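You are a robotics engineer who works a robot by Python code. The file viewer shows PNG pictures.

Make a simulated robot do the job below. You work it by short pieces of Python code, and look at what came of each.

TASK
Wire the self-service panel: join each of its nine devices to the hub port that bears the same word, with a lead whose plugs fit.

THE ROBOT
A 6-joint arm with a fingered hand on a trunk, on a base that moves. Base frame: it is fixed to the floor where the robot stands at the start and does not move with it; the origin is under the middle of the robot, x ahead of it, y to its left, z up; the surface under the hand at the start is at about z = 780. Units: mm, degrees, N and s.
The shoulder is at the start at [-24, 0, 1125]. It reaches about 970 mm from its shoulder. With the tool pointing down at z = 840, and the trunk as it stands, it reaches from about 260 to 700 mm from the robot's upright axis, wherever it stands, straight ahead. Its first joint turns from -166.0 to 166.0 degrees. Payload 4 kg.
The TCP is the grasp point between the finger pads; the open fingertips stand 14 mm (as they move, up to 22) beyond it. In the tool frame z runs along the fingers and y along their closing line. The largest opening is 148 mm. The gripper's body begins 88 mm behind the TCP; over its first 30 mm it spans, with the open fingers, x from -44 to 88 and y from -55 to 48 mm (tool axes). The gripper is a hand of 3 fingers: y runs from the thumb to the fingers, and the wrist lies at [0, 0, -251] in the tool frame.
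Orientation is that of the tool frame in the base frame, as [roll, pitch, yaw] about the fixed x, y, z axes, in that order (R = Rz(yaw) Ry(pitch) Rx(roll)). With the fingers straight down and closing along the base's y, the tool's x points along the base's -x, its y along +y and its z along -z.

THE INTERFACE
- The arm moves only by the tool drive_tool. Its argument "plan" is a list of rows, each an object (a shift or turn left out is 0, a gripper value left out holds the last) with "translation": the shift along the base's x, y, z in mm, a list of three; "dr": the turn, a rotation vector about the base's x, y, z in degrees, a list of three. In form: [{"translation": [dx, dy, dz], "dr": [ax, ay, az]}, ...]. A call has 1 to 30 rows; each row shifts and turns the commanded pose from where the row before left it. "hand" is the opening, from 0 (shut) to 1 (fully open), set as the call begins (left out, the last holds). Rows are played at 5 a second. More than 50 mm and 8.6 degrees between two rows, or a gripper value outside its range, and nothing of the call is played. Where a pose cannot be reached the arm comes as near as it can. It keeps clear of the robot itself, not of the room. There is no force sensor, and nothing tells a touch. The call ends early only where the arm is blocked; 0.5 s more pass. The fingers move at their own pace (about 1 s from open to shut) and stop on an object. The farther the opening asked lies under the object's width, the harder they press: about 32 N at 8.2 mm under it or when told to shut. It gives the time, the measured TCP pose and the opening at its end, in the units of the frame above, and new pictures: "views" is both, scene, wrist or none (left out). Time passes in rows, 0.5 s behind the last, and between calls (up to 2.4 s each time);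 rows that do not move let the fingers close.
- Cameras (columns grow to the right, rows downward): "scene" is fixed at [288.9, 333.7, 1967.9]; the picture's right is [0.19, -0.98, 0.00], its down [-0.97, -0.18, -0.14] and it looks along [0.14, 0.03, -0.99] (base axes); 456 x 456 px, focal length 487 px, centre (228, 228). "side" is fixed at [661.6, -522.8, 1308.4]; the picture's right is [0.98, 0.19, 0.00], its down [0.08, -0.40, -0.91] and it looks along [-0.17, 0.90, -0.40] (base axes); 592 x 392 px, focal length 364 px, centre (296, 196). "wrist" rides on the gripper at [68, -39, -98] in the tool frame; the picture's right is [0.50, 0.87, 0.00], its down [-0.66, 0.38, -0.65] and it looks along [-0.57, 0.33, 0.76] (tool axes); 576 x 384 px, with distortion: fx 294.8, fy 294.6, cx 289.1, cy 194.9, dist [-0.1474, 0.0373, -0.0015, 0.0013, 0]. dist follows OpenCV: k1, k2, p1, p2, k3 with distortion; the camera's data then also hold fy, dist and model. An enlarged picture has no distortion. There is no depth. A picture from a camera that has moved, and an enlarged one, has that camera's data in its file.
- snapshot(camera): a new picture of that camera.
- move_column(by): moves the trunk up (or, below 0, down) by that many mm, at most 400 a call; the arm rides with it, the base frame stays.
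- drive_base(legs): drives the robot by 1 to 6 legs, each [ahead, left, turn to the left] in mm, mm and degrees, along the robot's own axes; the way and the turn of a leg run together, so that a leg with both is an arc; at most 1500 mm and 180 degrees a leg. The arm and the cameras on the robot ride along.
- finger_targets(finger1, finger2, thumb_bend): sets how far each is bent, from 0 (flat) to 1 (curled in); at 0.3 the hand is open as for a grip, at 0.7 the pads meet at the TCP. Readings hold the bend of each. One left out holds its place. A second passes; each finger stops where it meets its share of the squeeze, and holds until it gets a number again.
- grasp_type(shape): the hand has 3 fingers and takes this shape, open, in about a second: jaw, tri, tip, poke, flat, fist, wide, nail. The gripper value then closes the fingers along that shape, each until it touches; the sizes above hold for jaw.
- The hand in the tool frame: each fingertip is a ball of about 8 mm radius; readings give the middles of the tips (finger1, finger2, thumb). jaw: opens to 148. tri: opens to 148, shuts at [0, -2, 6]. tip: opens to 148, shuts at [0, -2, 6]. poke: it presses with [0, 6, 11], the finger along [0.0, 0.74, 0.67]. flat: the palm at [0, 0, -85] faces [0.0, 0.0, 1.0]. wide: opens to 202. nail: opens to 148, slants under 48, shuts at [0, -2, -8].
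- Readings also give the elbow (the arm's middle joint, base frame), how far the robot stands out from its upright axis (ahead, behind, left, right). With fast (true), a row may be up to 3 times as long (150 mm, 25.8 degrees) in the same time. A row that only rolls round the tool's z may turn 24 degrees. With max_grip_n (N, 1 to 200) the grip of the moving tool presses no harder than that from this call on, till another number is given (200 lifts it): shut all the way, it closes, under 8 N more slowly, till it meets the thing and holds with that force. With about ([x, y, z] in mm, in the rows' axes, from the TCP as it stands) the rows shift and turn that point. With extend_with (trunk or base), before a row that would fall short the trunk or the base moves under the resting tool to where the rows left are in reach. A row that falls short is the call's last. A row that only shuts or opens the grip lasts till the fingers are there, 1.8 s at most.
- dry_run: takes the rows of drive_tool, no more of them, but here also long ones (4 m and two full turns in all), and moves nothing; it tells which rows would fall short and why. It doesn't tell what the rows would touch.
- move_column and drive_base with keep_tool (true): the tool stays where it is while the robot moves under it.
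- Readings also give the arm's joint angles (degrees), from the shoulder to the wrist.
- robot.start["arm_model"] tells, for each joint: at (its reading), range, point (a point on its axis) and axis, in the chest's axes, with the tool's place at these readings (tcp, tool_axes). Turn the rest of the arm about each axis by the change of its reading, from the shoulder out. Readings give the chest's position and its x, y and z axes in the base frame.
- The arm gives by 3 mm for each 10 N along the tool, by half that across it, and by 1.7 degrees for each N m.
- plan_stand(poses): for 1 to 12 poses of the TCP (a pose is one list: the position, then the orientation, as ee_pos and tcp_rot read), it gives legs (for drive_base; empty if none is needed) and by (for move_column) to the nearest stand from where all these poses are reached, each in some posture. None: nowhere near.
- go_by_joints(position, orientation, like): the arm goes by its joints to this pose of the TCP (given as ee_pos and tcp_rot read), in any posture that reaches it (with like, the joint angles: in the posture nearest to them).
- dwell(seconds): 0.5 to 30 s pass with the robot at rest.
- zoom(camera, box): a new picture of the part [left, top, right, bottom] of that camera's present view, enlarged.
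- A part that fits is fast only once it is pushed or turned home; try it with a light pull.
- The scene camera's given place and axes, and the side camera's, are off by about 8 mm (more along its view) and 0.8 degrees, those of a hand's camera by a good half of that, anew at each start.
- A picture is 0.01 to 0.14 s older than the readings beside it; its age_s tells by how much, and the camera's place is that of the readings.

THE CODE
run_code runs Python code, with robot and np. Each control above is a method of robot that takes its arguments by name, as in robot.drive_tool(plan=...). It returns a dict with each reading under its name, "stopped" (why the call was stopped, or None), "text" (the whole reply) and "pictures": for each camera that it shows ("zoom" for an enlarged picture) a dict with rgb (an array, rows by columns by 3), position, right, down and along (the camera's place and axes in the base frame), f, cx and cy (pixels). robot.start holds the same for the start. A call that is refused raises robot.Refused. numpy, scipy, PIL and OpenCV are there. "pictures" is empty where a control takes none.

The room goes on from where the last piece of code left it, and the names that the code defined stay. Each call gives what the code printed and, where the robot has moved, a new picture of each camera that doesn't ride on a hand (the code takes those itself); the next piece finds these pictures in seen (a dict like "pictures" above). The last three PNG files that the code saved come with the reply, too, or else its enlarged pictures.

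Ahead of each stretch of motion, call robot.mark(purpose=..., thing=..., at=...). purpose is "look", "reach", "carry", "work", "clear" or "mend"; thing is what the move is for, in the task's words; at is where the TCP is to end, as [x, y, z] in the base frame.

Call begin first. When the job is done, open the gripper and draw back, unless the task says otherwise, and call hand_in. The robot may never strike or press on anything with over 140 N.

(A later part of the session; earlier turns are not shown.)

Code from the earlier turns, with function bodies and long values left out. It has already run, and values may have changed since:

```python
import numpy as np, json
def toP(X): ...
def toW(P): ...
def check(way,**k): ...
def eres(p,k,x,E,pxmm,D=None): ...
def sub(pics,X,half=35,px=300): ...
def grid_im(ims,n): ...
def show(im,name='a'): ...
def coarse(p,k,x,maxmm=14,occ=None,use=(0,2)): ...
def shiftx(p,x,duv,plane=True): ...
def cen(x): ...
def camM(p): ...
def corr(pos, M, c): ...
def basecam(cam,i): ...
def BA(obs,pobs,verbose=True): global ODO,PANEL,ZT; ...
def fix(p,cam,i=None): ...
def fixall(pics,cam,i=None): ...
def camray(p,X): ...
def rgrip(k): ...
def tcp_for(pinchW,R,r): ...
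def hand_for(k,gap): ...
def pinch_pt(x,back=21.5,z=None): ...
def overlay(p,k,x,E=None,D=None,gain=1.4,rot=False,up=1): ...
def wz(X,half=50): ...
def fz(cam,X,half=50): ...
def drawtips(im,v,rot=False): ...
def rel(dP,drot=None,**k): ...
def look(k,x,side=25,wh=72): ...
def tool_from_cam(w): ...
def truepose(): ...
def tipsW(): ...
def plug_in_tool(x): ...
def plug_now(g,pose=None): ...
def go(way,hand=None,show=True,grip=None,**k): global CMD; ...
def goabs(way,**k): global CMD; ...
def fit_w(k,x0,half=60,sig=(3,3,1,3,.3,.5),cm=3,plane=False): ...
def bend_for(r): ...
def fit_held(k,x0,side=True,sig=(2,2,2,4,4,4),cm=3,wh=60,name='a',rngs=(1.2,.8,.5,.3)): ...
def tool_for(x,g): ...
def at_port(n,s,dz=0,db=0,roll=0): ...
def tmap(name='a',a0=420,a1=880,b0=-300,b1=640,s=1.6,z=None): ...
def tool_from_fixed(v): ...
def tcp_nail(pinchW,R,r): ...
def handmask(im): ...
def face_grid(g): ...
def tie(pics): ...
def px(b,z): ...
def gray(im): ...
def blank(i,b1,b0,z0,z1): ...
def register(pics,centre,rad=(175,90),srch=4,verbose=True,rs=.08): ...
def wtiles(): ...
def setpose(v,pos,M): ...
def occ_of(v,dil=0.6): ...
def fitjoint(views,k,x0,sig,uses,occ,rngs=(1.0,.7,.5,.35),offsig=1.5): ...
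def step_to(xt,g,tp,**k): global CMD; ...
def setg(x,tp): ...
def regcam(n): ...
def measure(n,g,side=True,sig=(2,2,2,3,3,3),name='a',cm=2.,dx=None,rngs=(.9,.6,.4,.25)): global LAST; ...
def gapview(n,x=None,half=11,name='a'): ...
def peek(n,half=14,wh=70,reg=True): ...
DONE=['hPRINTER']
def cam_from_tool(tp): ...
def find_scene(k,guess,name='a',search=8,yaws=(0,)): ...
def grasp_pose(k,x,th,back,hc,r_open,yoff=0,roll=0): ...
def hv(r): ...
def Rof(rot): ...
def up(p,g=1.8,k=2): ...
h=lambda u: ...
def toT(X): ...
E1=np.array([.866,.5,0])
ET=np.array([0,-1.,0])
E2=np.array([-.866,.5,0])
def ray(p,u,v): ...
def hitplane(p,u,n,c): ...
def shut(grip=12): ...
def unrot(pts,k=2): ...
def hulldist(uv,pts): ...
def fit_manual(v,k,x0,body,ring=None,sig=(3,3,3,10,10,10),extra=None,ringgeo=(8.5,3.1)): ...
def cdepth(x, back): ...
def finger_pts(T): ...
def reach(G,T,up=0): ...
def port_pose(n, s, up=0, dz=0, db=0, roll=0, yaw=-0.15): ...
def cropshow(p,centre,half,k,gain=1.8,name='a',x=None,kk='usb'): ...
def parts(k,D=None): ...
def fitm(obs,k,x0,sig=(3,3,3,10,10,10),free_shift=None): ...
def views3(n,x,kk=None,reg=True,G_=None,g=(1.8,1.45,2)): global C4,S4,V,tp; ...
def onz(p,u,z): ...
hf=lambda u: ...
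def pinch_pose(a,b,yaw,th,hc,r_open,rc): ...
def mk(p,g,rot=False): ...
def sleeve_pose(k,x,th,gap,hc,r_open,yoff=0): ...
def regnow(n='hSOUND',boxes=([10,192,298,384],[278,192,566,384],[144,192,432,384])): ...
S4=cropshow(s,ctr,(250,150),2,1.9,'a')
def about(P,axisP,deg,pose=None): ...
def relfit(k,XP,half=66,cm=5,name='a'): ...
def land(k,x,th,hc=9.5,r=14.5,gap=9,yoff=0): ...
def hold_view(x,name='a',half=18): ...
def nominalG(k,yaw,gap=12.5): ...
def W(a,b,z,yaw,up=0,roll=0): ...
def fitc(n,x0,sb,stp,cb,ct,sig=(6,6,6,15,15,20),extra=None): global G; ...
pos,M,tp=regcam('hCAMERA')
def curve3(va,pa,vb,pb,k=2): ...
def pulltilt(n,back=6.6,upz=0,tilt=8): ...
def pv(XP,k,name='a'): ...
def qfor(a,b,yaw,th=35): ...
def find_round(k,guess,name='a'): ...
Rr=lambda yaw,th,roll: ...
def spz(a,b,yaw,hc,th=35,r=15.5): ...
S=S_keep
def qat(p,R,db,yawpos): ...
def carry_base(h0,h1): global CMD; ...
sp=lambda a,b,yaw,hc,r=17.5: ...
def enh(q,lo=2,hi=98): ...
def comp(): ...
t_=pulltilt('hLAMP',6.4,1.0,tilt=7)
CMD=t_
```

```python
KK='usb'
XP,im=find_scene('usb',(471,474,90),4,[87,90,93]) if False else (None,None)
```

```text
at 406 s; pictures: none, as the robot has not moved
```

```python
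XP,im=find_scene('usb',(471,474,90),'a',4,(-3,0,3))
pg,Rg=sleeve_pose('usb',XP,34.5,19.5,9.5,14.5); pre=pg+toW([0,0,18])
print(toP(pg))
p1=(CMD[0]+toW([-24,0,16]),CMD[1])
way=[p1,(toW([720,18,935]),Rr(0,40,2)),(toW([620,50,950]),Rr(15,37,0)),(toW([540,200,930]),Rr(50,35,0)),(toW([480,385,860]),Rr(86,34.5,0)),(pre,Rg)]
print(np.round(check(way,step=42,ang=7.5),1))
```

```text
scene [470.84 473.11 783.77  91.4   -0.     0.  ] 0.41
[471.73 436.83 786.28]
[[ -18.6   11.8   92.3  -28.9   23.4  -23.7    0.   790.    18.2  903.   622.3   -0.2 1088.8]
 [ -20.6    6.3   97.   -32.2   26.6  -18.5    0.   753.7   16.1  922.3  588.9    3.4 1111.3]
 [ -23.5    1.5  101.3  -35.3   30.2  -13.5    0.   716.6   18.9  935.8  555.7   11.  1128.3]
 [ -25.7   -3.6  106.4  -31.9   30.2  -20.1    0.   677.1   30.5  943.9  521.1    9.8 1139.4]
 [ -28.3   -8.2  111.   -28.9   30.8  -26.     0.   637.8   43.5  949.2  488.1   10.6 1147.9]
 [ -30.3  -11.4  114.4  -24.7   30.4  -33.7    0.   606.9   57.   949.7  464.1    9.7 1150.7]
 [ -32.7  -12.5  116.1  -20.1   29.5  -41.8    0.   585.2   80.8  947.6  450.7   16.9 1149.6]
 [ -35.8  -11.5  115.9  -16.3   29.   -48.7    0.   569.7  113.3  943.6  445.4   33.9 1146.7]
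 [ -39.    -9.1  114.4  -12.6   28.8  -55.6    0.   557.4  150.   938.4  445.2   56.5 1142.6]
 [ -41.9   -6.3  112.4   -8.2   28.8  -63.1    0.   545.3  186.7  932.4  446.9   80.8 1137.7]
 [ -44.5   -3.5  110.6   -3.8   28.8  -70.9    0.   531.3  221.   925.5  447.4  104.3 1131.3]
 [ -47.2    0.2  108.2    0.3   28.7  -78.4    0.   517.4  257.9  915.7  448.5  132.1 1121.7]
 [ -49.6    4.6  105.     4.7   29.   -86.3    0.   504.4  296.2  902.9  451.5  163.3 1109.1]
 [ -51.5    9.6  101.     9.4   29.9  -94.8    0.   492.9  333.9  887.5  456.8  195.9 1094. ]
 [ -52.8   15.    96.3   14.1   31.6 -103.6    0.   483.6  369.   869.8  464.9  227.9 1076.5]
 [ -53.9   20.3   92.    16.9   32.5 -109.4    0.   477.1  399.6  848.5  470.7  257.5 1055.3]
 [ -54.7   25.7   88.6   19.    31.5 -113.1    0.   472.8  426.7  817.7  473.5  284.5 1024.6]
 [ -54.9   28.    87.1   19.9   31.2 -114.9    0.   471.7  436.8  804.3  475.2  294.7 1011.1]]
at 406 s; pictures: a.png
```

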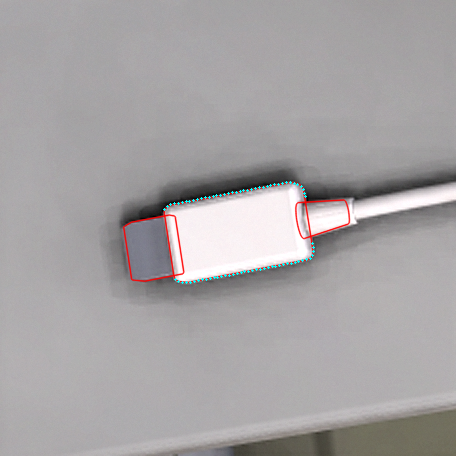

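```python
robot.mark(purpose='clear',thing='LAMP hub plug',at=[float(v) for v in p1[0]])
r=go([p1],hand=hv(14.5),step=14)
robot.mark(purpose='reach',thing='white USB plug of the KEYPAD lead',at=[float(v) for v in pg])
r=go(way[1:],step=42,ang=7.5)
x=relfit('usb',XP)
gapview('hLAMP',name='b')
```

```text
t 407.7 P [781.12  20.79 906.47] q [-19.1, 10.8, 0.0, 93.3, -29.9, 23.4, -22.6] bend [0.72, 0.72, 0.6] err [-3.17, 2.58, 0.16] [-0.07, -0.13, 0.13]
t 411.4 P [471.61 436.87 804.78] q [-55.0, 28.1, 0.0, 86.9, 20.2, 31.2, -115.2] bend [0.72, 0.72, 0.6] err [-0.12, 0.04, 0.5] [0.16, -0.18, 0.14]
plug in the command frame [472.05 471.94 784.24  91.43  -0.31   0.18] minus scene [ 1.21 -1.17  0.48  0.03] 51
at 411 s; pictures: scene, side, a.png, b.png
```

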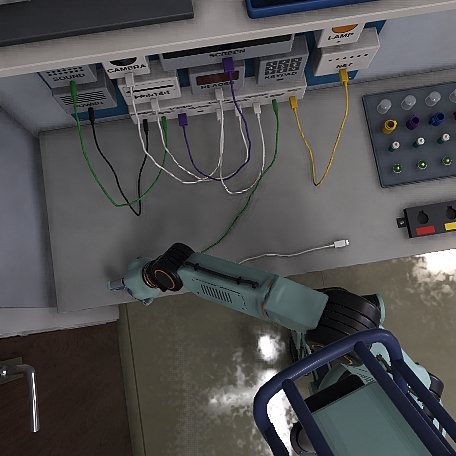

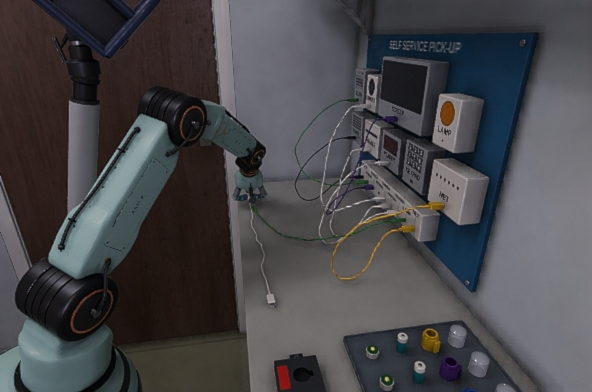

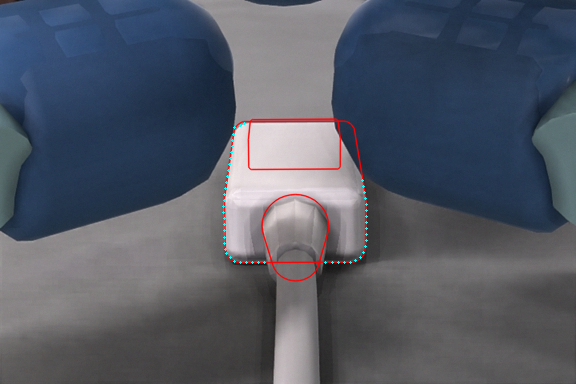

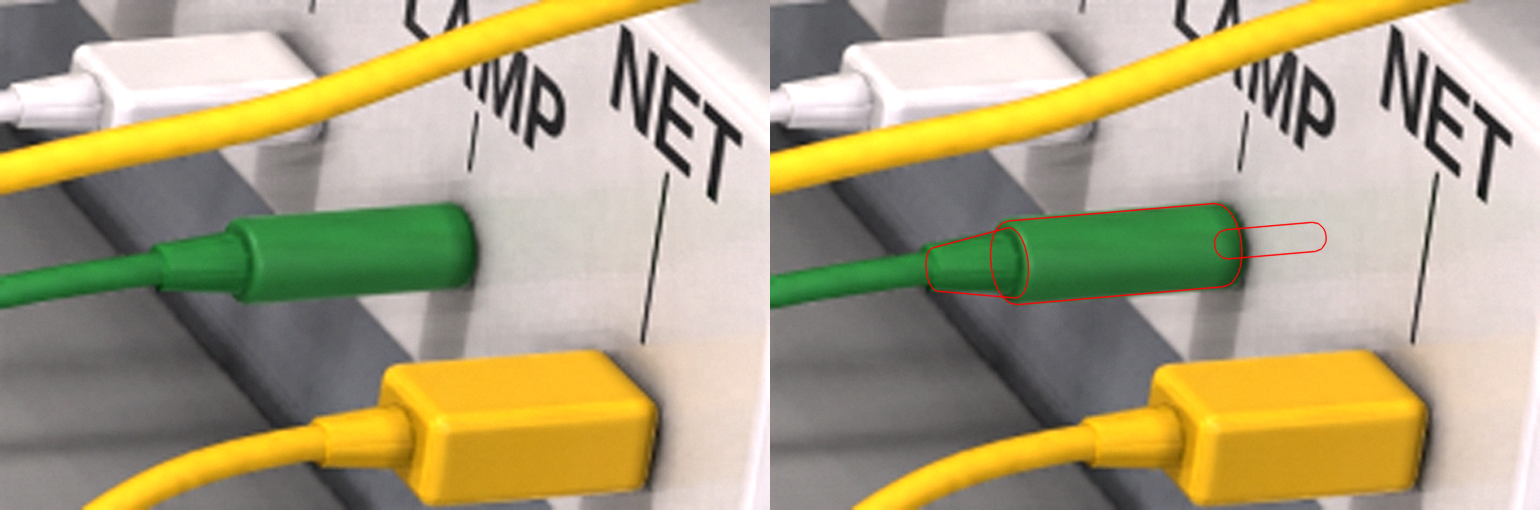

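```python
r=go(land('usb',x,34.5,hc=9.05,gap=9.3),step=6,ang=3.5)
r=shut(12);pv(XP,'usb')
```

```text
t 412.8 P [472.21 445.77 785.89] q [-55.1, 30.5, 0.0, 86.0, 21.0, 29.8, -116.0] bend [0.72, 0.72, 0.6] err [-0.49, -0.08, -0.27] [0.21, -0.14, 0.09]
t 413.5 tips [[8.9, 6.6, -6.1], [-8.2, 3.9, -8.3], [0.1, -10.2, -7.2]] [0.73, 0.74, 0.63] None
f2-f1 17.5 f2-th 16.4 f1-th 19.0 [-0.57  0.12 -0.57]
at 414 s; pictures: scene, side, a.png
```

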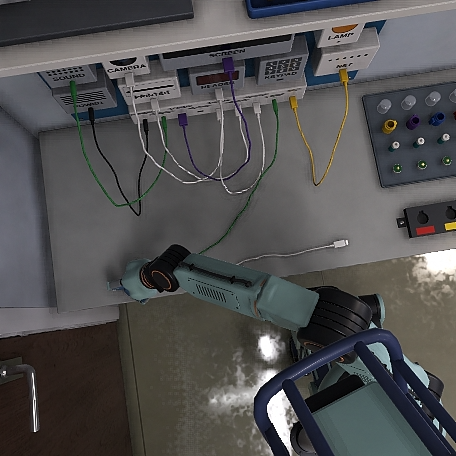

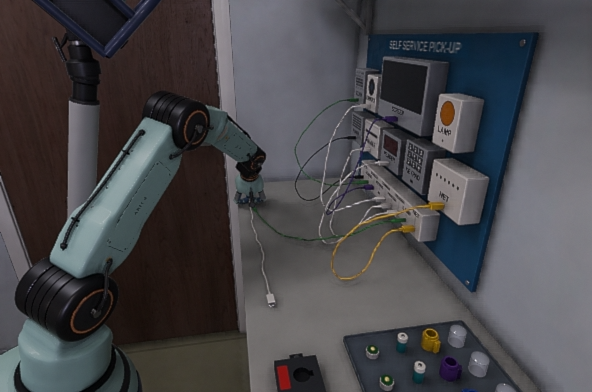

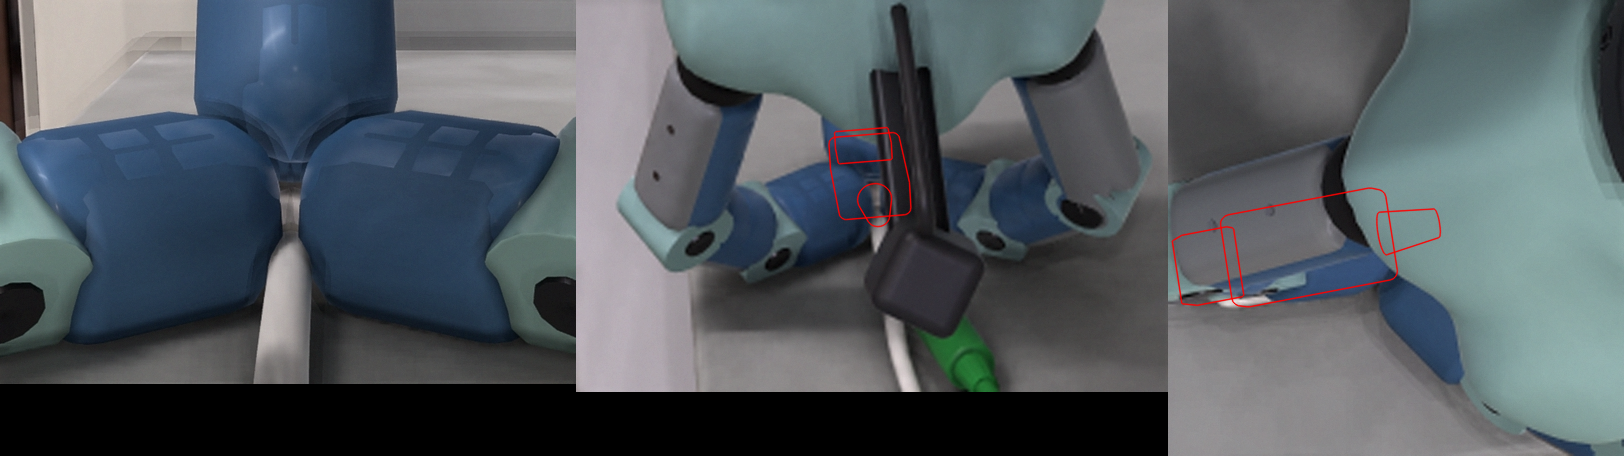

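```python
r=shut(12);pv(XP,'usb')
```

```text
t 413.9 tips [[8.1, 6.3, -7.8], [-5.7, 3.1, -9.8], [-0.5, -9.3, -8.4]] [0.73, 0.76, 0.63] None
f2-f1 14.3 f2-th 13.5 f1-th 17.8 [-2.85  0.15 -2.21]
at 414 s; pictures: scene, side, a.png
```

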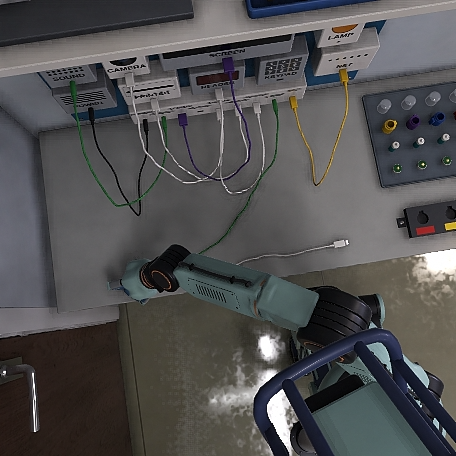

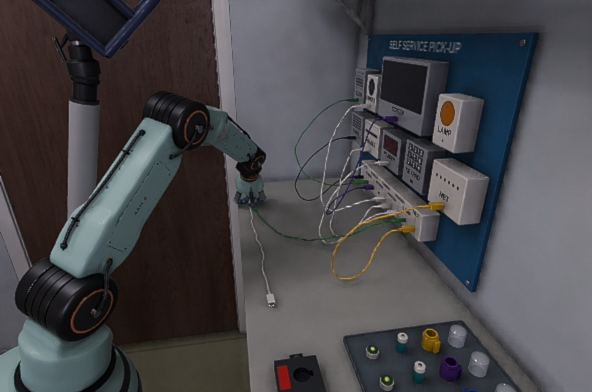

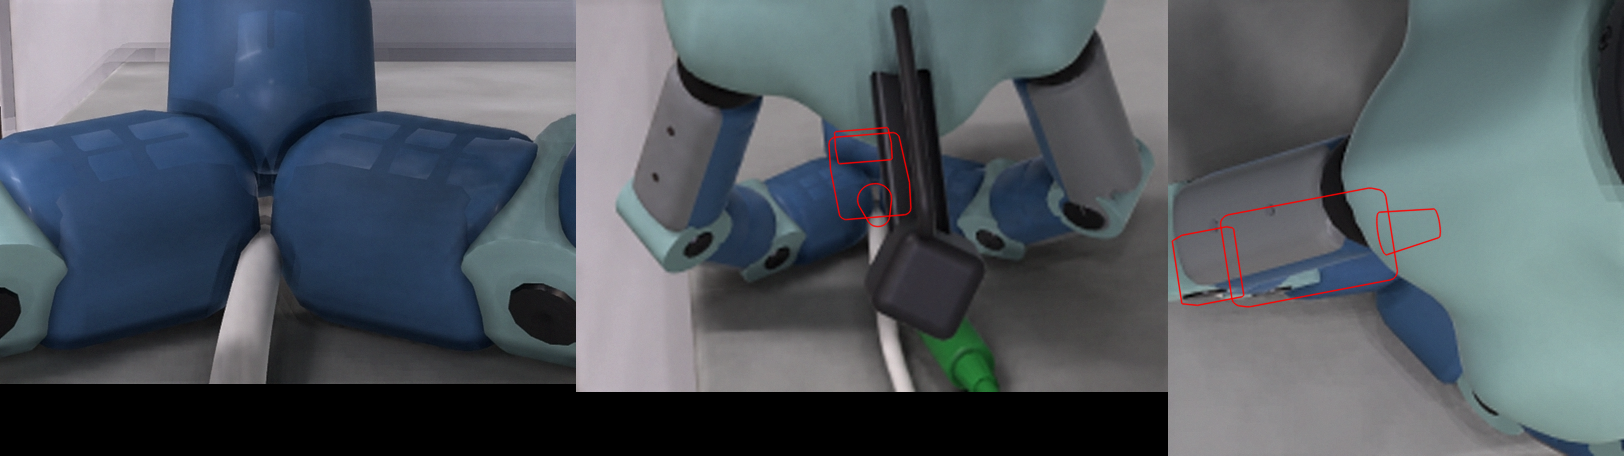

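```python
G=nominalG('usb',x[3],gap=12)
robot.mark(purpose='carry',thing='white USB plug to the hub port KEYPAD',at=[float(v) for v in tool_for(port_pose('hKEYPAD',16),G)[0]])
r=rel([0,0,22],step=9)
hold_view(plug_now(G,CMD))
cS=fz('side',toW([740,190,900]),130);cC=fz('scene',toW([740,190,900]),150)
im=np.zeros((912,1184+912,3),np.uint8);im[:784,:1184]=up(cS,1.5,2);im[:,1184:]=up(cC,1.4,2);show(im,'b')
```

```text
t 415.2 P [471.07 446.85 807.77] q [-55.6, 29.0, 0.0, 84.9, 19.0, 32.0, -113.4] bend [0.74, 0.76, 0.63] err [-1.63, 1.0, -0.39] [0.25, -0.16, 0.12]
at 415 s; pictures: scene, side, a.png
```

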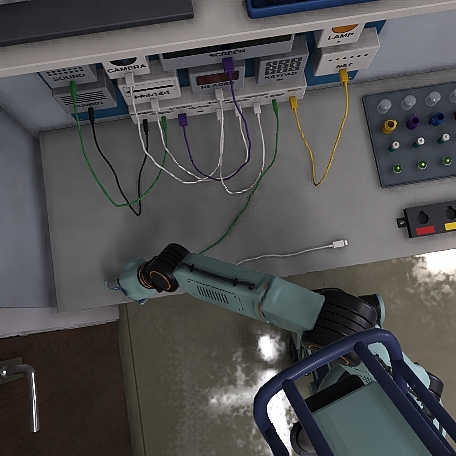

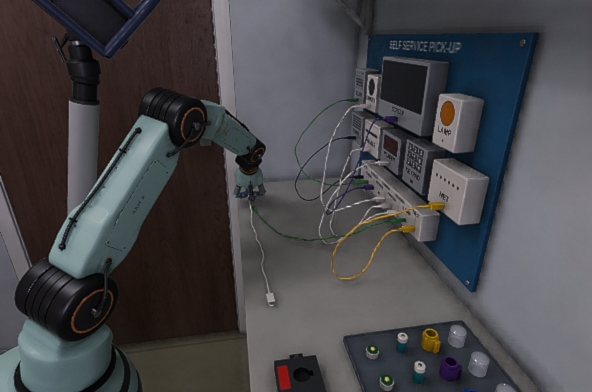

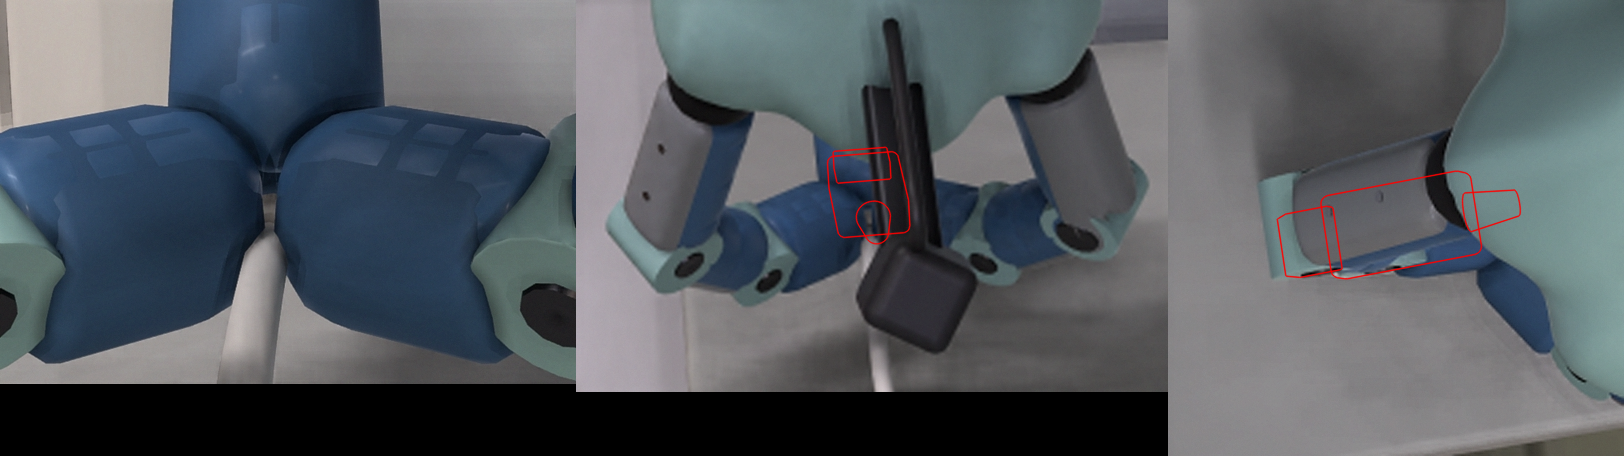

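```python
show(up(cS,1.5,2),'a');show(up(cC,1.4,2),'b')
print(cS['f'],cS['cx'],cS['cy'],cC['f'])
```

```text
828.1 179.9 205.1 740.6
at 415 s; pictures: a.png, b.png
```

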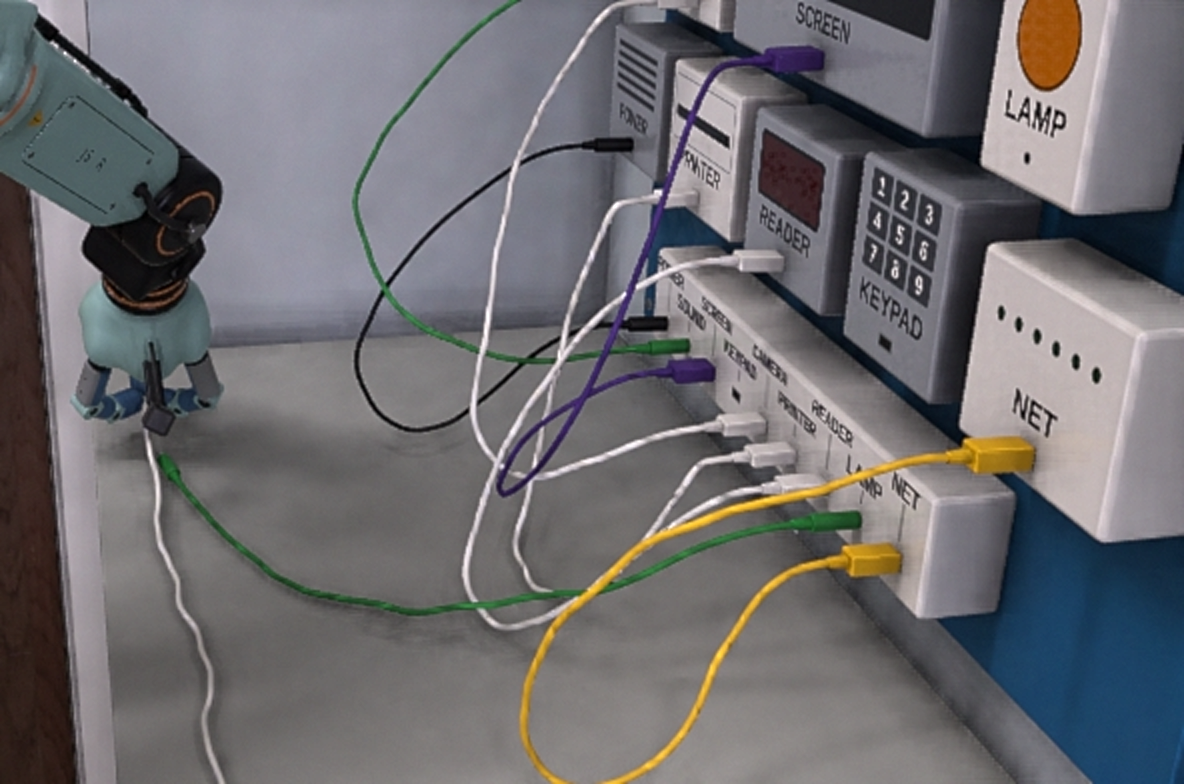

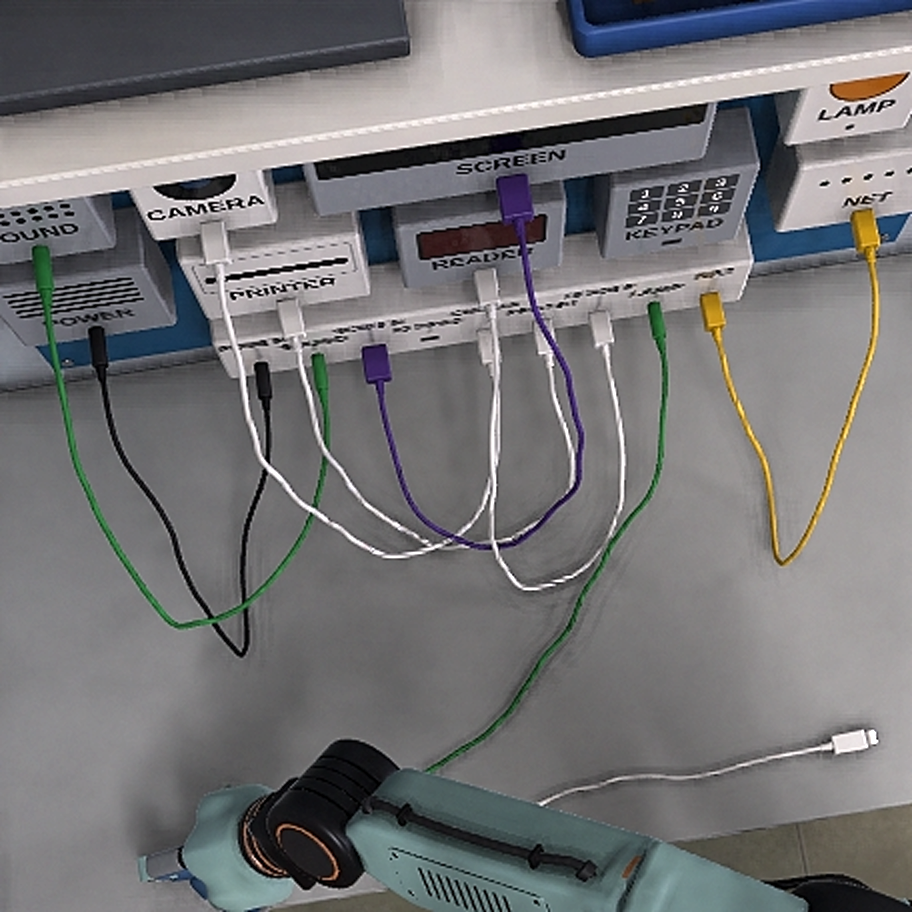

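```python
def rayP(c,u,v,s=2):
    d=np.array(c['along'])+(u/s-c['cx'])/c['f']*np.array(c['right'])+(v/s-c['cy'])/c['f']*np.array(c['down']);return np.array(c['position']),d/np.linalg.norm(d)
def dens(pl,n=12):
    pl=np.array(pl,float);return np.vstack([np.linspace(pl[i],pl[i+1],n,endpoint=False) for i in range(len(pl)-1)]+[pl[-1:]])
def tri_curve(sc,sd):
    out=[];SD=dens(sd);j0=0
    for u,v in sc:
        o,d=rayP(cC,u,v);best=None
        for j,(u2,v2) in enumerate(SD):
            if j<j0: continue
            o2,d2=rayP(cS,u2,v2);A=np.array([d,-d2]).T;t=np.linalg.lstsq(A,o2-o,rcond=None)[0];p=o+t[0]*d;e=np.linalg.norm(p-(o2+t[1]*d2))
            cost=e+0.02*(j-j0)
            if best is None or cost<best[0]: best=(cost,j,p,e)
        j0=best[1];out.append(np.r_[toP(best[2]),best[3]])
    return np.array(out)
CUR={}
CUR['READERdev']=tri_curve([(490,305),(497,360),(497,400),(494,470),(492,520),(497,555),(515,582),(530,588)],[(735,260),(720,260),(670,272),(620,297),(575,340),(540,390),(500,450),(475,530),(465,580),(478,615),(500,627),(540,622)])
CUR['PRINTERdev']=tri_curve([(298,345),(305,395),(325,445),(370,500),(420,540),(470,548)],[(655,200),(645,200),(615,208),(595,250),(570,315),(555,375),(540,440),(525,510),(517,550),(535,588),(570,595)])
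CUR['CAMERA']=tri_curve([(222,275),(240,350),(250,420),(265,465),(310,510),(360,548),(395,557),(440,545),(480,505),(495,450),(493,380)],[(660,0),(640,2),(600,20),(550,90),(515,165),(497,260),(487,330),(475,410),(485,450),(530,477),(600,460),(700,428),(720,425)])
CUR['purple']=tri_curve([(382,395),(390,450),(410,505),(445,540),(490,548),(530,535),(575,490),(580,430),(565,365)],[(670,371),(660,372),(600,388),(540,425),(510,455),(500,485),(510,492),(545,455),(590,390),(630,290),(670,180),(705,80)])
for k_,v_ in CUR.items(): print(k_);print(np.round(v_,0))
```

```text
READERdev
[[812. 150. 997.   1.]
 [773. 151. 991.   0.]
 [749. 156. 979.   1.]
 [712. 164. 936.   1.]
 [688. 170. 891.   1.]
 [671. 170. 848.   1.]
 [657. 158. 807.   0.]
 [652. 146. 795.   0.]]
PRINTERdev
[[806. 288. 993.   0.]
 [776. 290. 974.   0.]
 [756. 285. 920.   1.]
 [733. 262. 844.   1.]
 [710. 229. 785.   0.]
 [694. 189. 792.   2.]]
CAMERA
[[ 805.  317. 1119.    0.]
 [ 765.  315. 1097.    1.]
 [ 737.  322. 1046.    1.]
 [ 721.  321. 1002.    0.]
 [ 704.  302.  936.    1.]
 [ 702.  277.  820.    0.]
 [ 686.  250.  832.    7.]
 [ 686.  213.  849.    1.]
 [ 711.  177.  853.    1.]
 [ 748.  158.  871.    0.]
 [ 798.  152.  888.    0.]]
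purple
[[ 800.  238.  889.    0.]
 [ 759.  239.  879.    1.]
 [ 719.  231.  860.    0.]
 [ 691.  208.  842.    0.]
 [ 677.  174.  848.    2.]
 [ 679.  142.  862.    1.]
 [ 694.  106.  913.    0.]
 [ 720.  101.  972.    1.]
 [ 744.  110. 1039.    1.]]
at 415 s; pictures: none, as the robot has not moved
```

```python
Tc=np.array(S['fingertips'])
def fsegs(p,R,T=Tc):
    F=finger_pts(T);segs=[]
    for i,e in enumerate((E1,E2,ET)):
        pts=[F[3*i][0],F[3*i+1][0],F[3*i+2][0],e*38+np.array([0,0,-88.])]
        P=[toP(p+R@q) for q in pts]
        segs.append(np.vstack([np.linspace(P[j],P[j+1],8) for j in range(3)]))
    return segs
CD={k_:dens(v_[:,:3],10) for k_,v_ in CUR.items()}
def clear(p,R,T=Tc):
    sg=fsegs(p,R,T);out={}
    for k_,c in CD.items():
        out[k_]=[round(float(np.linalg.norm(s[:,None]-c[None],axis=2).min()-12),0) for s in sg]
    return out
for xx in [(640,222,935,5,0,0),(690,222,925,0,0,-4),(730,222,918,0,0,-8),(770,214,905,0,0,-10),(795,203,895,0,0,-12),(814,194.5,889.2,0,0,-12),(828,194.5,889.2,0,0,0),(839,194.5,889.2,0,0,0)]:
    print(xx,clear(*W(*xx)))
```

```text
(640, 222, 935, 5, 0, 0) {'READERdev': [103.0, 93.0, 95.0], 'PRINTERdev': [149.0, 141.0, 154.0], 'CAMERA': [113.0, 105.0, 112.0], 'purple': [119.0, 117.0, 113.0]}
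(690, 222, 925, 0, 0, -4) {'READERdev': [68.0, 60.0, 55.0], 'PRINTERdev': [100.0, 95.0, 109.0], 'CAMERA': [69.0, 73.0, 77.0], 'purple': [84.0, 86.0, 82.0]}
(730, 222, 918, 0, 0, -8) {'READERdev': [54.0, 46.0, 25.0], 'PRINTERdev': [65.0, 65.0, 78.0], 'CAMERA': [40.0, 63.0, 63.0], 'purple': [56.0, 61.0, 61.0]}
(770, 214, 905, 0, 0, -10) {'READERdev': [54.0, 49.0, 0.0], 'PRINTERdev': [34.0, 53.0, 62.0], 'CAMERA': [23.0, 62.0, 45.0], 'purple': [27.0, 36.0, 39.0]}
(795, 203, 895, 0, 0, -12) {'READERdev': [63.0, 54.0, -7.0], 'PRINTERdev': [26.0, 58.0, 69.0], 'CAMERA': [32.0, 46.0, 27.0], 'purple': [8.0, 30.0, 37.0]}
(814, 194.5, 889.2, 0, 0, -12) {'READERdev': [64.0, 49.0, -4.0], 'PRINTERdev': [22.0, 64.0, 80.0], 'CAMERA': [40.0, 35.0, 14.0], 'purple': [4.0, 32.0, 41.0]}
(828, 194.5, 889.2, 0, 0, 0) {'READERdev': [54.0, 32.0, -7.0], 'PRINTERdev': [27.0, 82.0, 87.0], 'CAMERA': [40.0, 33.0, 6.0], 'purple': [6.0, 33.0, 41.0]}
(839, 194.5, 889.2, 0, 0, 0) {'READERdev': [57.0, 33.0, 1.0], 'PRINTERdev': [29.0, 82.0, 92.0], 'CAMERA': [41.0, 34.0, 4.0], 'purple': [4.0, 34.0, 40.0]}
at 415 s; pictures: none, as the robot has not moved
```

```python
way=[W(484,455,870,80),W(545,335,925,42),W(630,238,930,9,0,-1),W(700,227,918,0,0,-4),W(765,218,902,0,0,-9),tool_for(port_pose('hKEYPAD',16,0,roll=-12),G)]
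c_=check(way,step=30,ang=6);print(np.round(c_,1)[::3], c_[:,6].max())
r=go(way,step=30,ang=6)
x=views3('hKEYPAD',None,G_=G)
```

```text
[[ -56.    26.9   85.4   15.6   32.4 -107.6    0.   473.7  441.7  826.4  470.4  299.6 1033.3]
 [ -58.4   17.8   90.3   -2.6   31.5  -76.7    0.   484.1  407.5  888.4  441.3  271.9 1095.3]
 [ -58.9   10.4   96.4  -21.6   32.6  -45.6    0.   502.9  352.8  917.3  421.   236.5 1124.1]
 [ -58.2    7.1   99.1  -36.1   37.5  -19.9    0.   530.7  301.7  927.6  417.2  216.3 1134.6]
 [ -56.     7.1   97.9  -44.1   45.    -1.6    0.   567.7  253.6  930.8  433.1  208.5 1137.8]
 [ -51.5   14.3   86.9  -45.8   53.7    5.9    0.   632.6  228.8  927.1  490.4  226.7 1133.9]
 [ -45.7   27.5   67.3  -44.6   60.4   -1.8    0.   721.1  222.1  906.9  578.9  250.6 1111.8]
 [ -40.3   35.5   54.7  -43.4   62.9  -11.     0.   783.8  194.9  890.6  641.8  238.2 1092.9]] 8.75880356060051e-12
t 420.0 P [782.7  194.98 890.23] q [-40.5, 35.4, 0.0, 54.9, -43.6, 62.9, -10.8] bend [0.73, 0.76, 0.63] err [-1.11, 0.13, -0.37] [-0.09, -0.04, 0.11]
register 42 shift [0.02, -0.53, -0.12] rot [-0.0, 0.0, -0.02] res 0.018 out 0
assumed [813.1  194.19 888.85  -0.02   0.07 -12.11] tip-port [-17.16  -0.27  -0.38]
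at 421 s; pictures: scene, side, b.png, a.png
```

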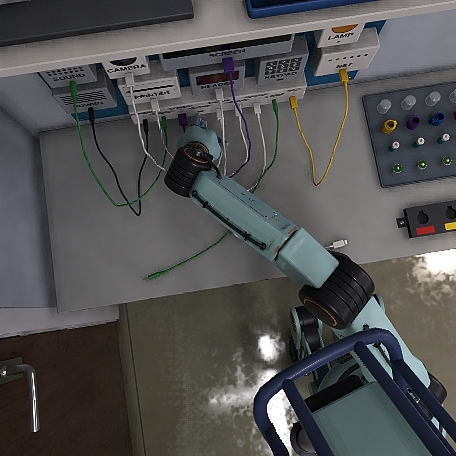

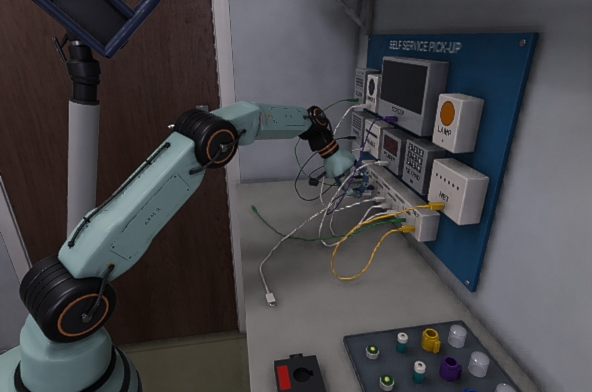

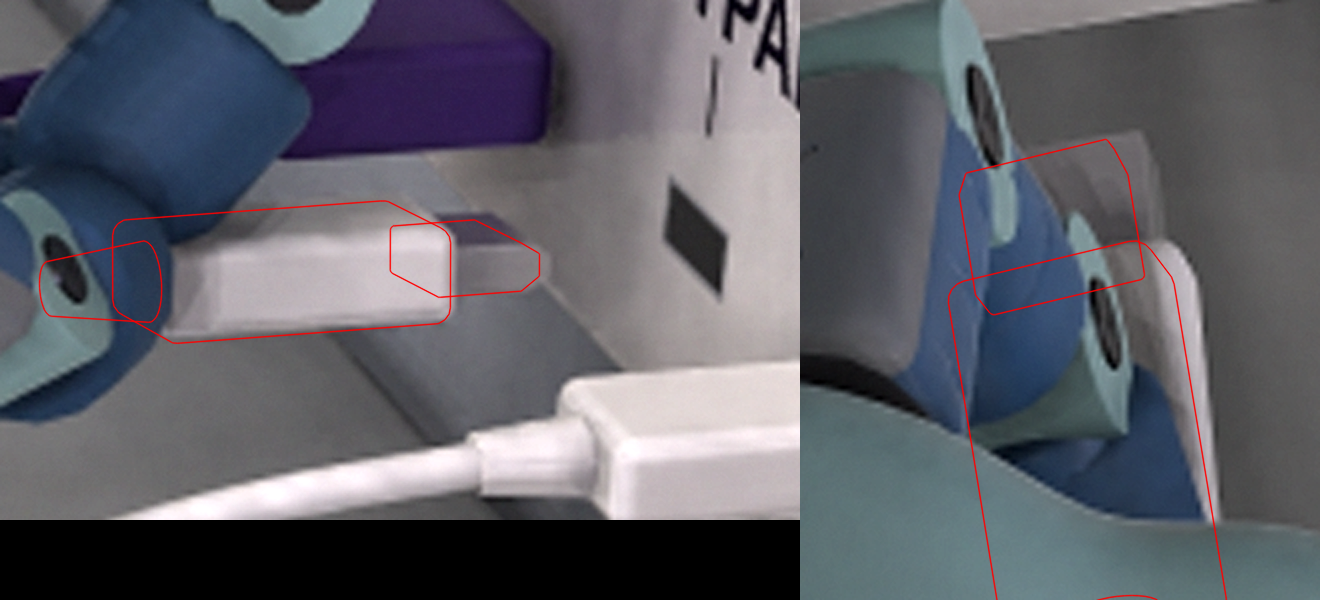

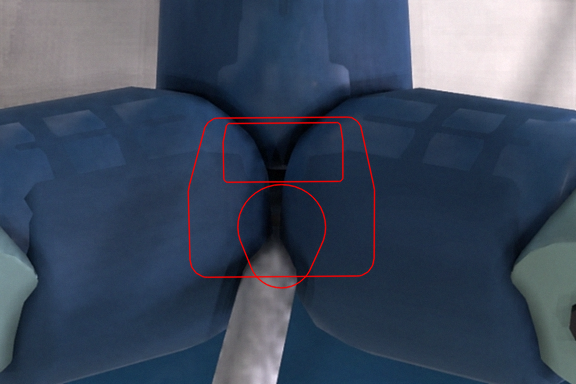

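```python
comp()
show(np.array(__import__('PIL.Image',fromlist=['x']).fromarray(enh(S4,35,95)[130:400,120:620]).resize((1500,810),3)),'a')
```

```text
at 421 s; pictures: b.png, a.png
```

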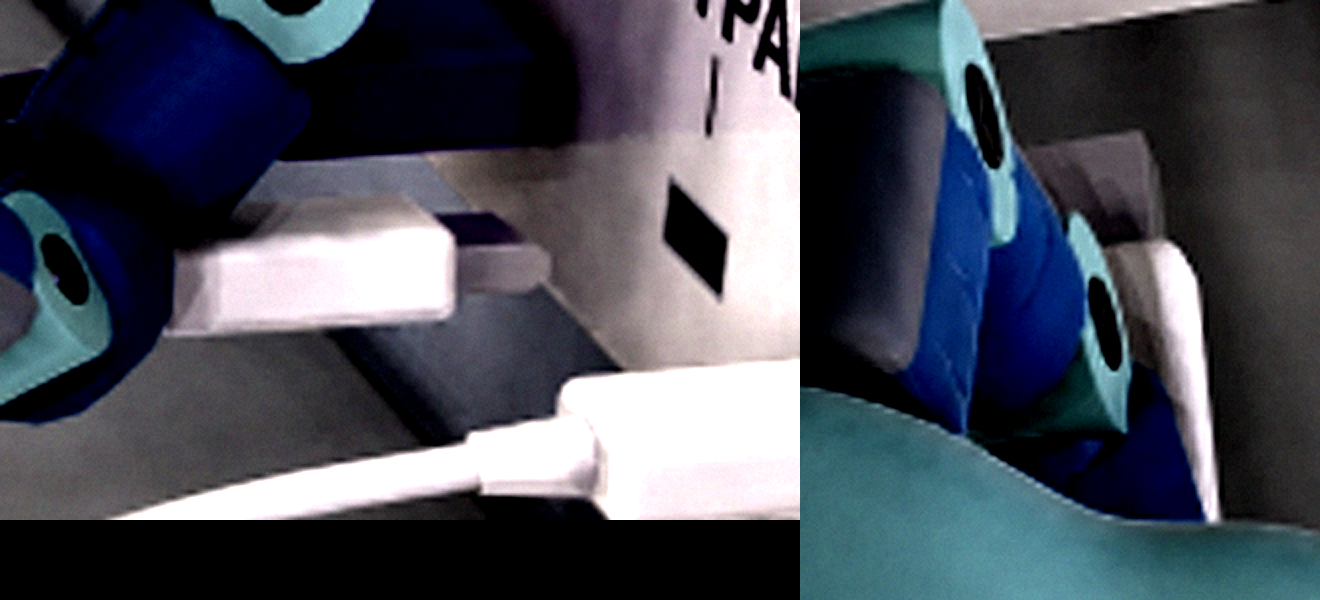

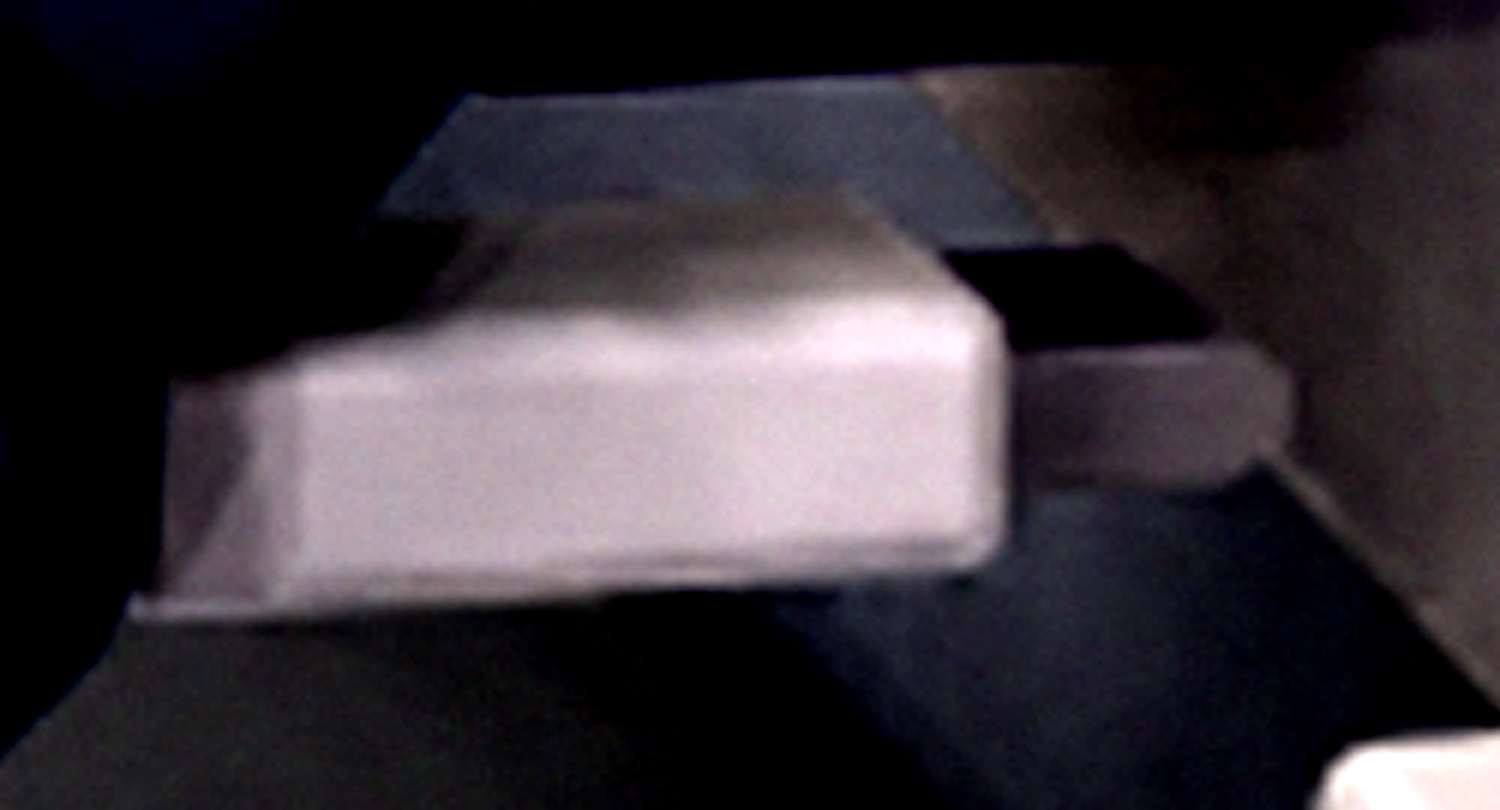

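```python
x=fitc('hKEYPAD',x+[0,-2,1,-4,0,0],
 [(270,201.7),(336.7,196.7),(396.7,192.7),(420,206),(448,228),(456,263),(455,303),(437,322),(307,329),(175,337)],
 [(453,212),(488,211),(520,232),(543,250),(552,263),(480,294),(523,293)],
 [(1202,300),(1210,400),(1219,510),(1120,244),(1160,240),(1188,258)],
 [(1040,146),(1135,131),(1160,178),(1165,225)])
```

```text
fit [813.18 192.14 890.11  -4.13   1.01  -9.47   0.07  -0.02  -0.     0.07] sd [0.29 0.32 0.37 0.62 0.56 0.87] 
 res [-0.7, -0.2, -0.0, -0.2, -0.2, 0.1, -0.0, -0.2, -0.5, -0.4, 1.1, 0.7, -0.2, -0.3, 1.1, 0.2, 0.7, 0.5, 0.1, -0.2, -0.4, -1.1, 0.5, 0.4, 0.7, -0.6, -0.4]
tips [[-38.3, 9.1, 3.9], [-31.3, 0.6, 11.7], [-38.2, -8.6, 5.6]] theta_eff 34.3 knuckles [-16.  -13.1]
tip end - port [-17.1   -2.97   1.03]
at 421 s; pictures: b.png
```

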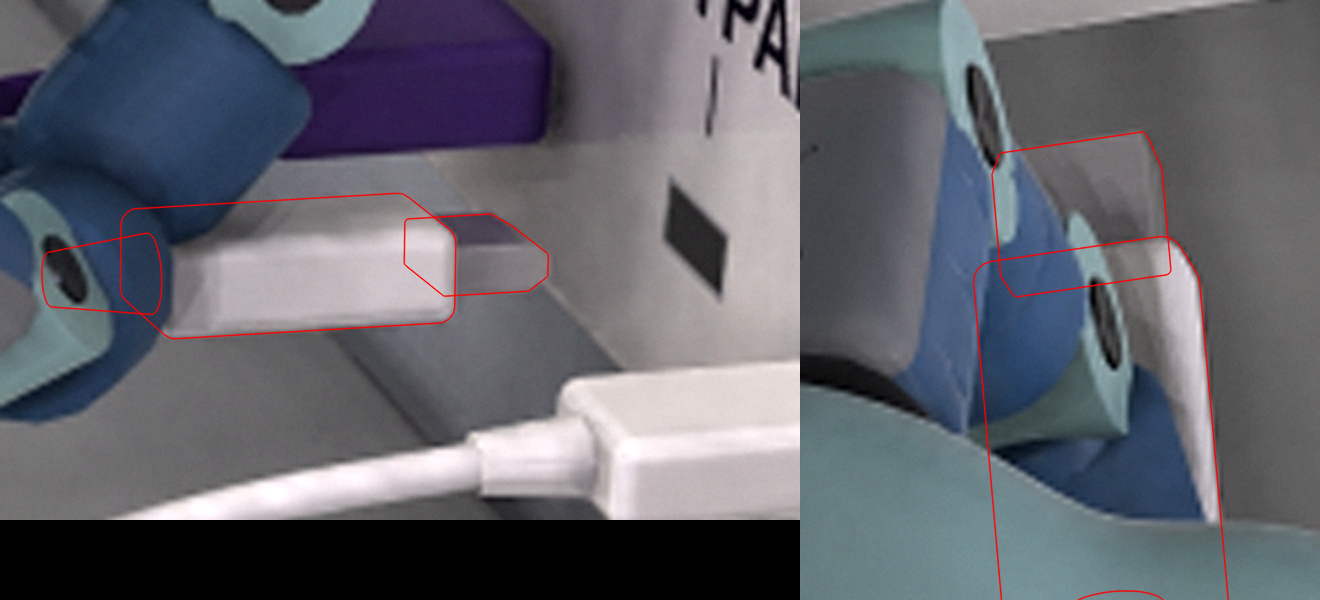

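```python
xt=port_pose('hKEYPAD',2.2,0,roll=0)
CMD=tp
print(np.round(check([tool_for(xt,G),tool_for(port_pose('hKEYPAD',-14,0,roll=0),G)]),1))
robot.mark(purpose='work',thing='white USB plug into the hub port KEYPAD',at=[float(v) for v in tool_for(port_pose('hKEYPAD',-9),G)[0]])
r=step_to(xt,G,tp,step=4,ang=2.5)
x=views3('hKEYPAD',None,G_=G)
```

```text
[[ -37.9   32.4   59.2  -38.    55.3  -13.4    0.   789.1  194.6  889.9  646.8  210.  1096.1]
 [ -35.3   34.7   54.1  -32.1   53.4  -19.2    0.   813.6  194.6  889.9  672.1  194.  1097.1]]
t 422.5 P [797.99 196.77 890.88] q [-36.4, 32.1, 0.0, 59.0, -33.9, 52.0, -16.5] bend [0.73, 0.76, 0.63] err [0.55, 2.15, 1.02] [0.01, -0.1, 0.03]
register 41 shift [-0.0, -1.66, -0.48] rot [0.0, 0.03, -0.09] res 0.019 out 0
assumed [828.6  195.07 889.83  -0.07   0.1   -0.07] tip-port [-1.66  0.6   0.6 ]
at 423 s; pictures: scene, side, b.png, a.png
```

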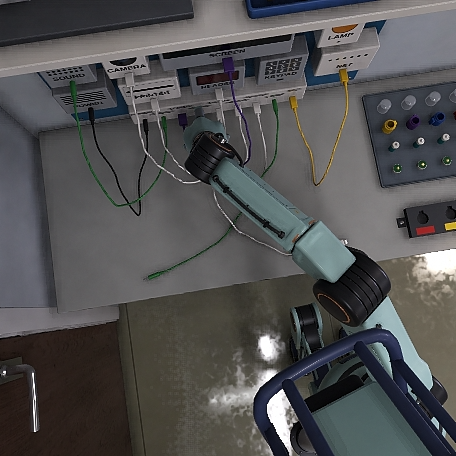

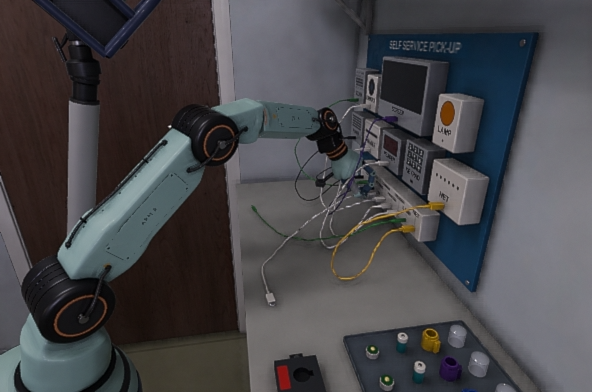

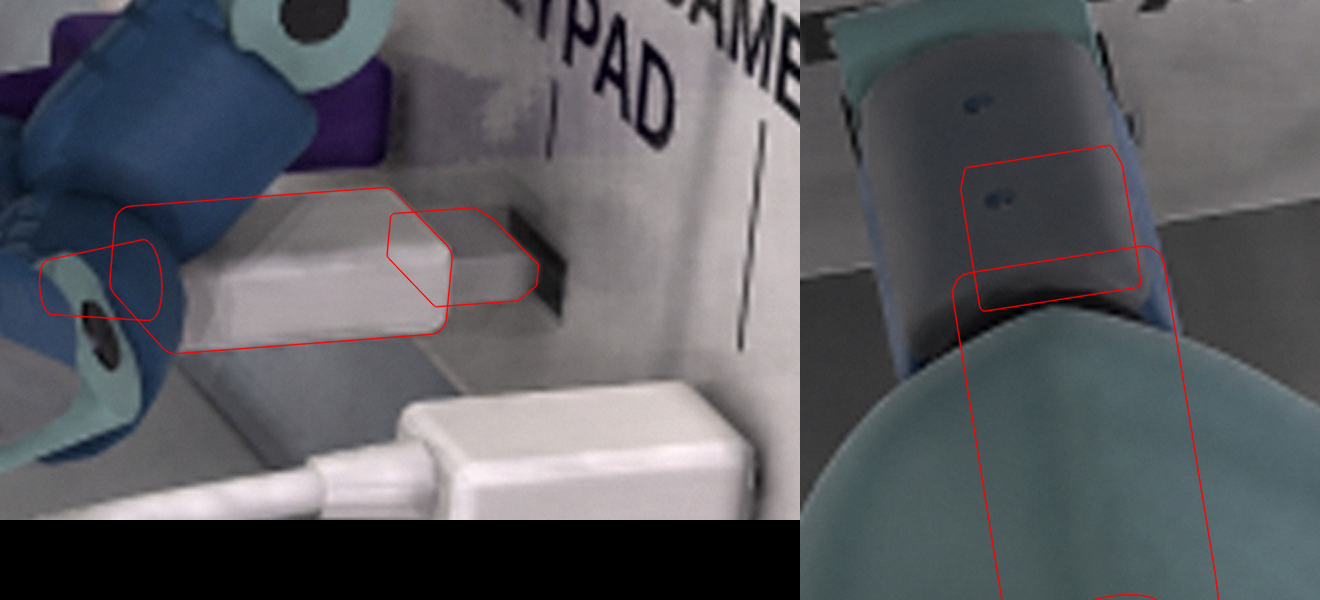

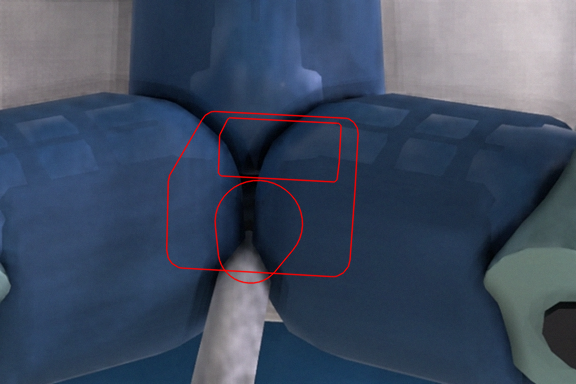

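```python
CMD=tp
r=go([(CMD[0]+toW([1.0,-0.5,-0.5]),CMD[1]),(CMD[0]+toW([6.0,-0.6,-0.8]),CMD[1])],step=1.6)
x=views3('hKEYPAD',None,G_=G)
```

```text
t 423.8 P [801.6  194.11 888.97] q [-36.0, 32.8, 0.0, 57.7, -33.3, 52.3, -17.2] bend [0.73, 0.76, 0.63] err [-2.39, -0.45, -0.63] [0.03, 0.05, -0.08]
register 40 shift [0.69, -0.25, 0.71] rot [-0.01, 0.03, -0.01] res 0.02 out 1
assumed [832.9  193.81 889.1   -0.12   0.06  -0.04] tip-port [ 2.64 -0.67 -0.14]
at 424 s; pictures: scene, side, b.png, a.png
```

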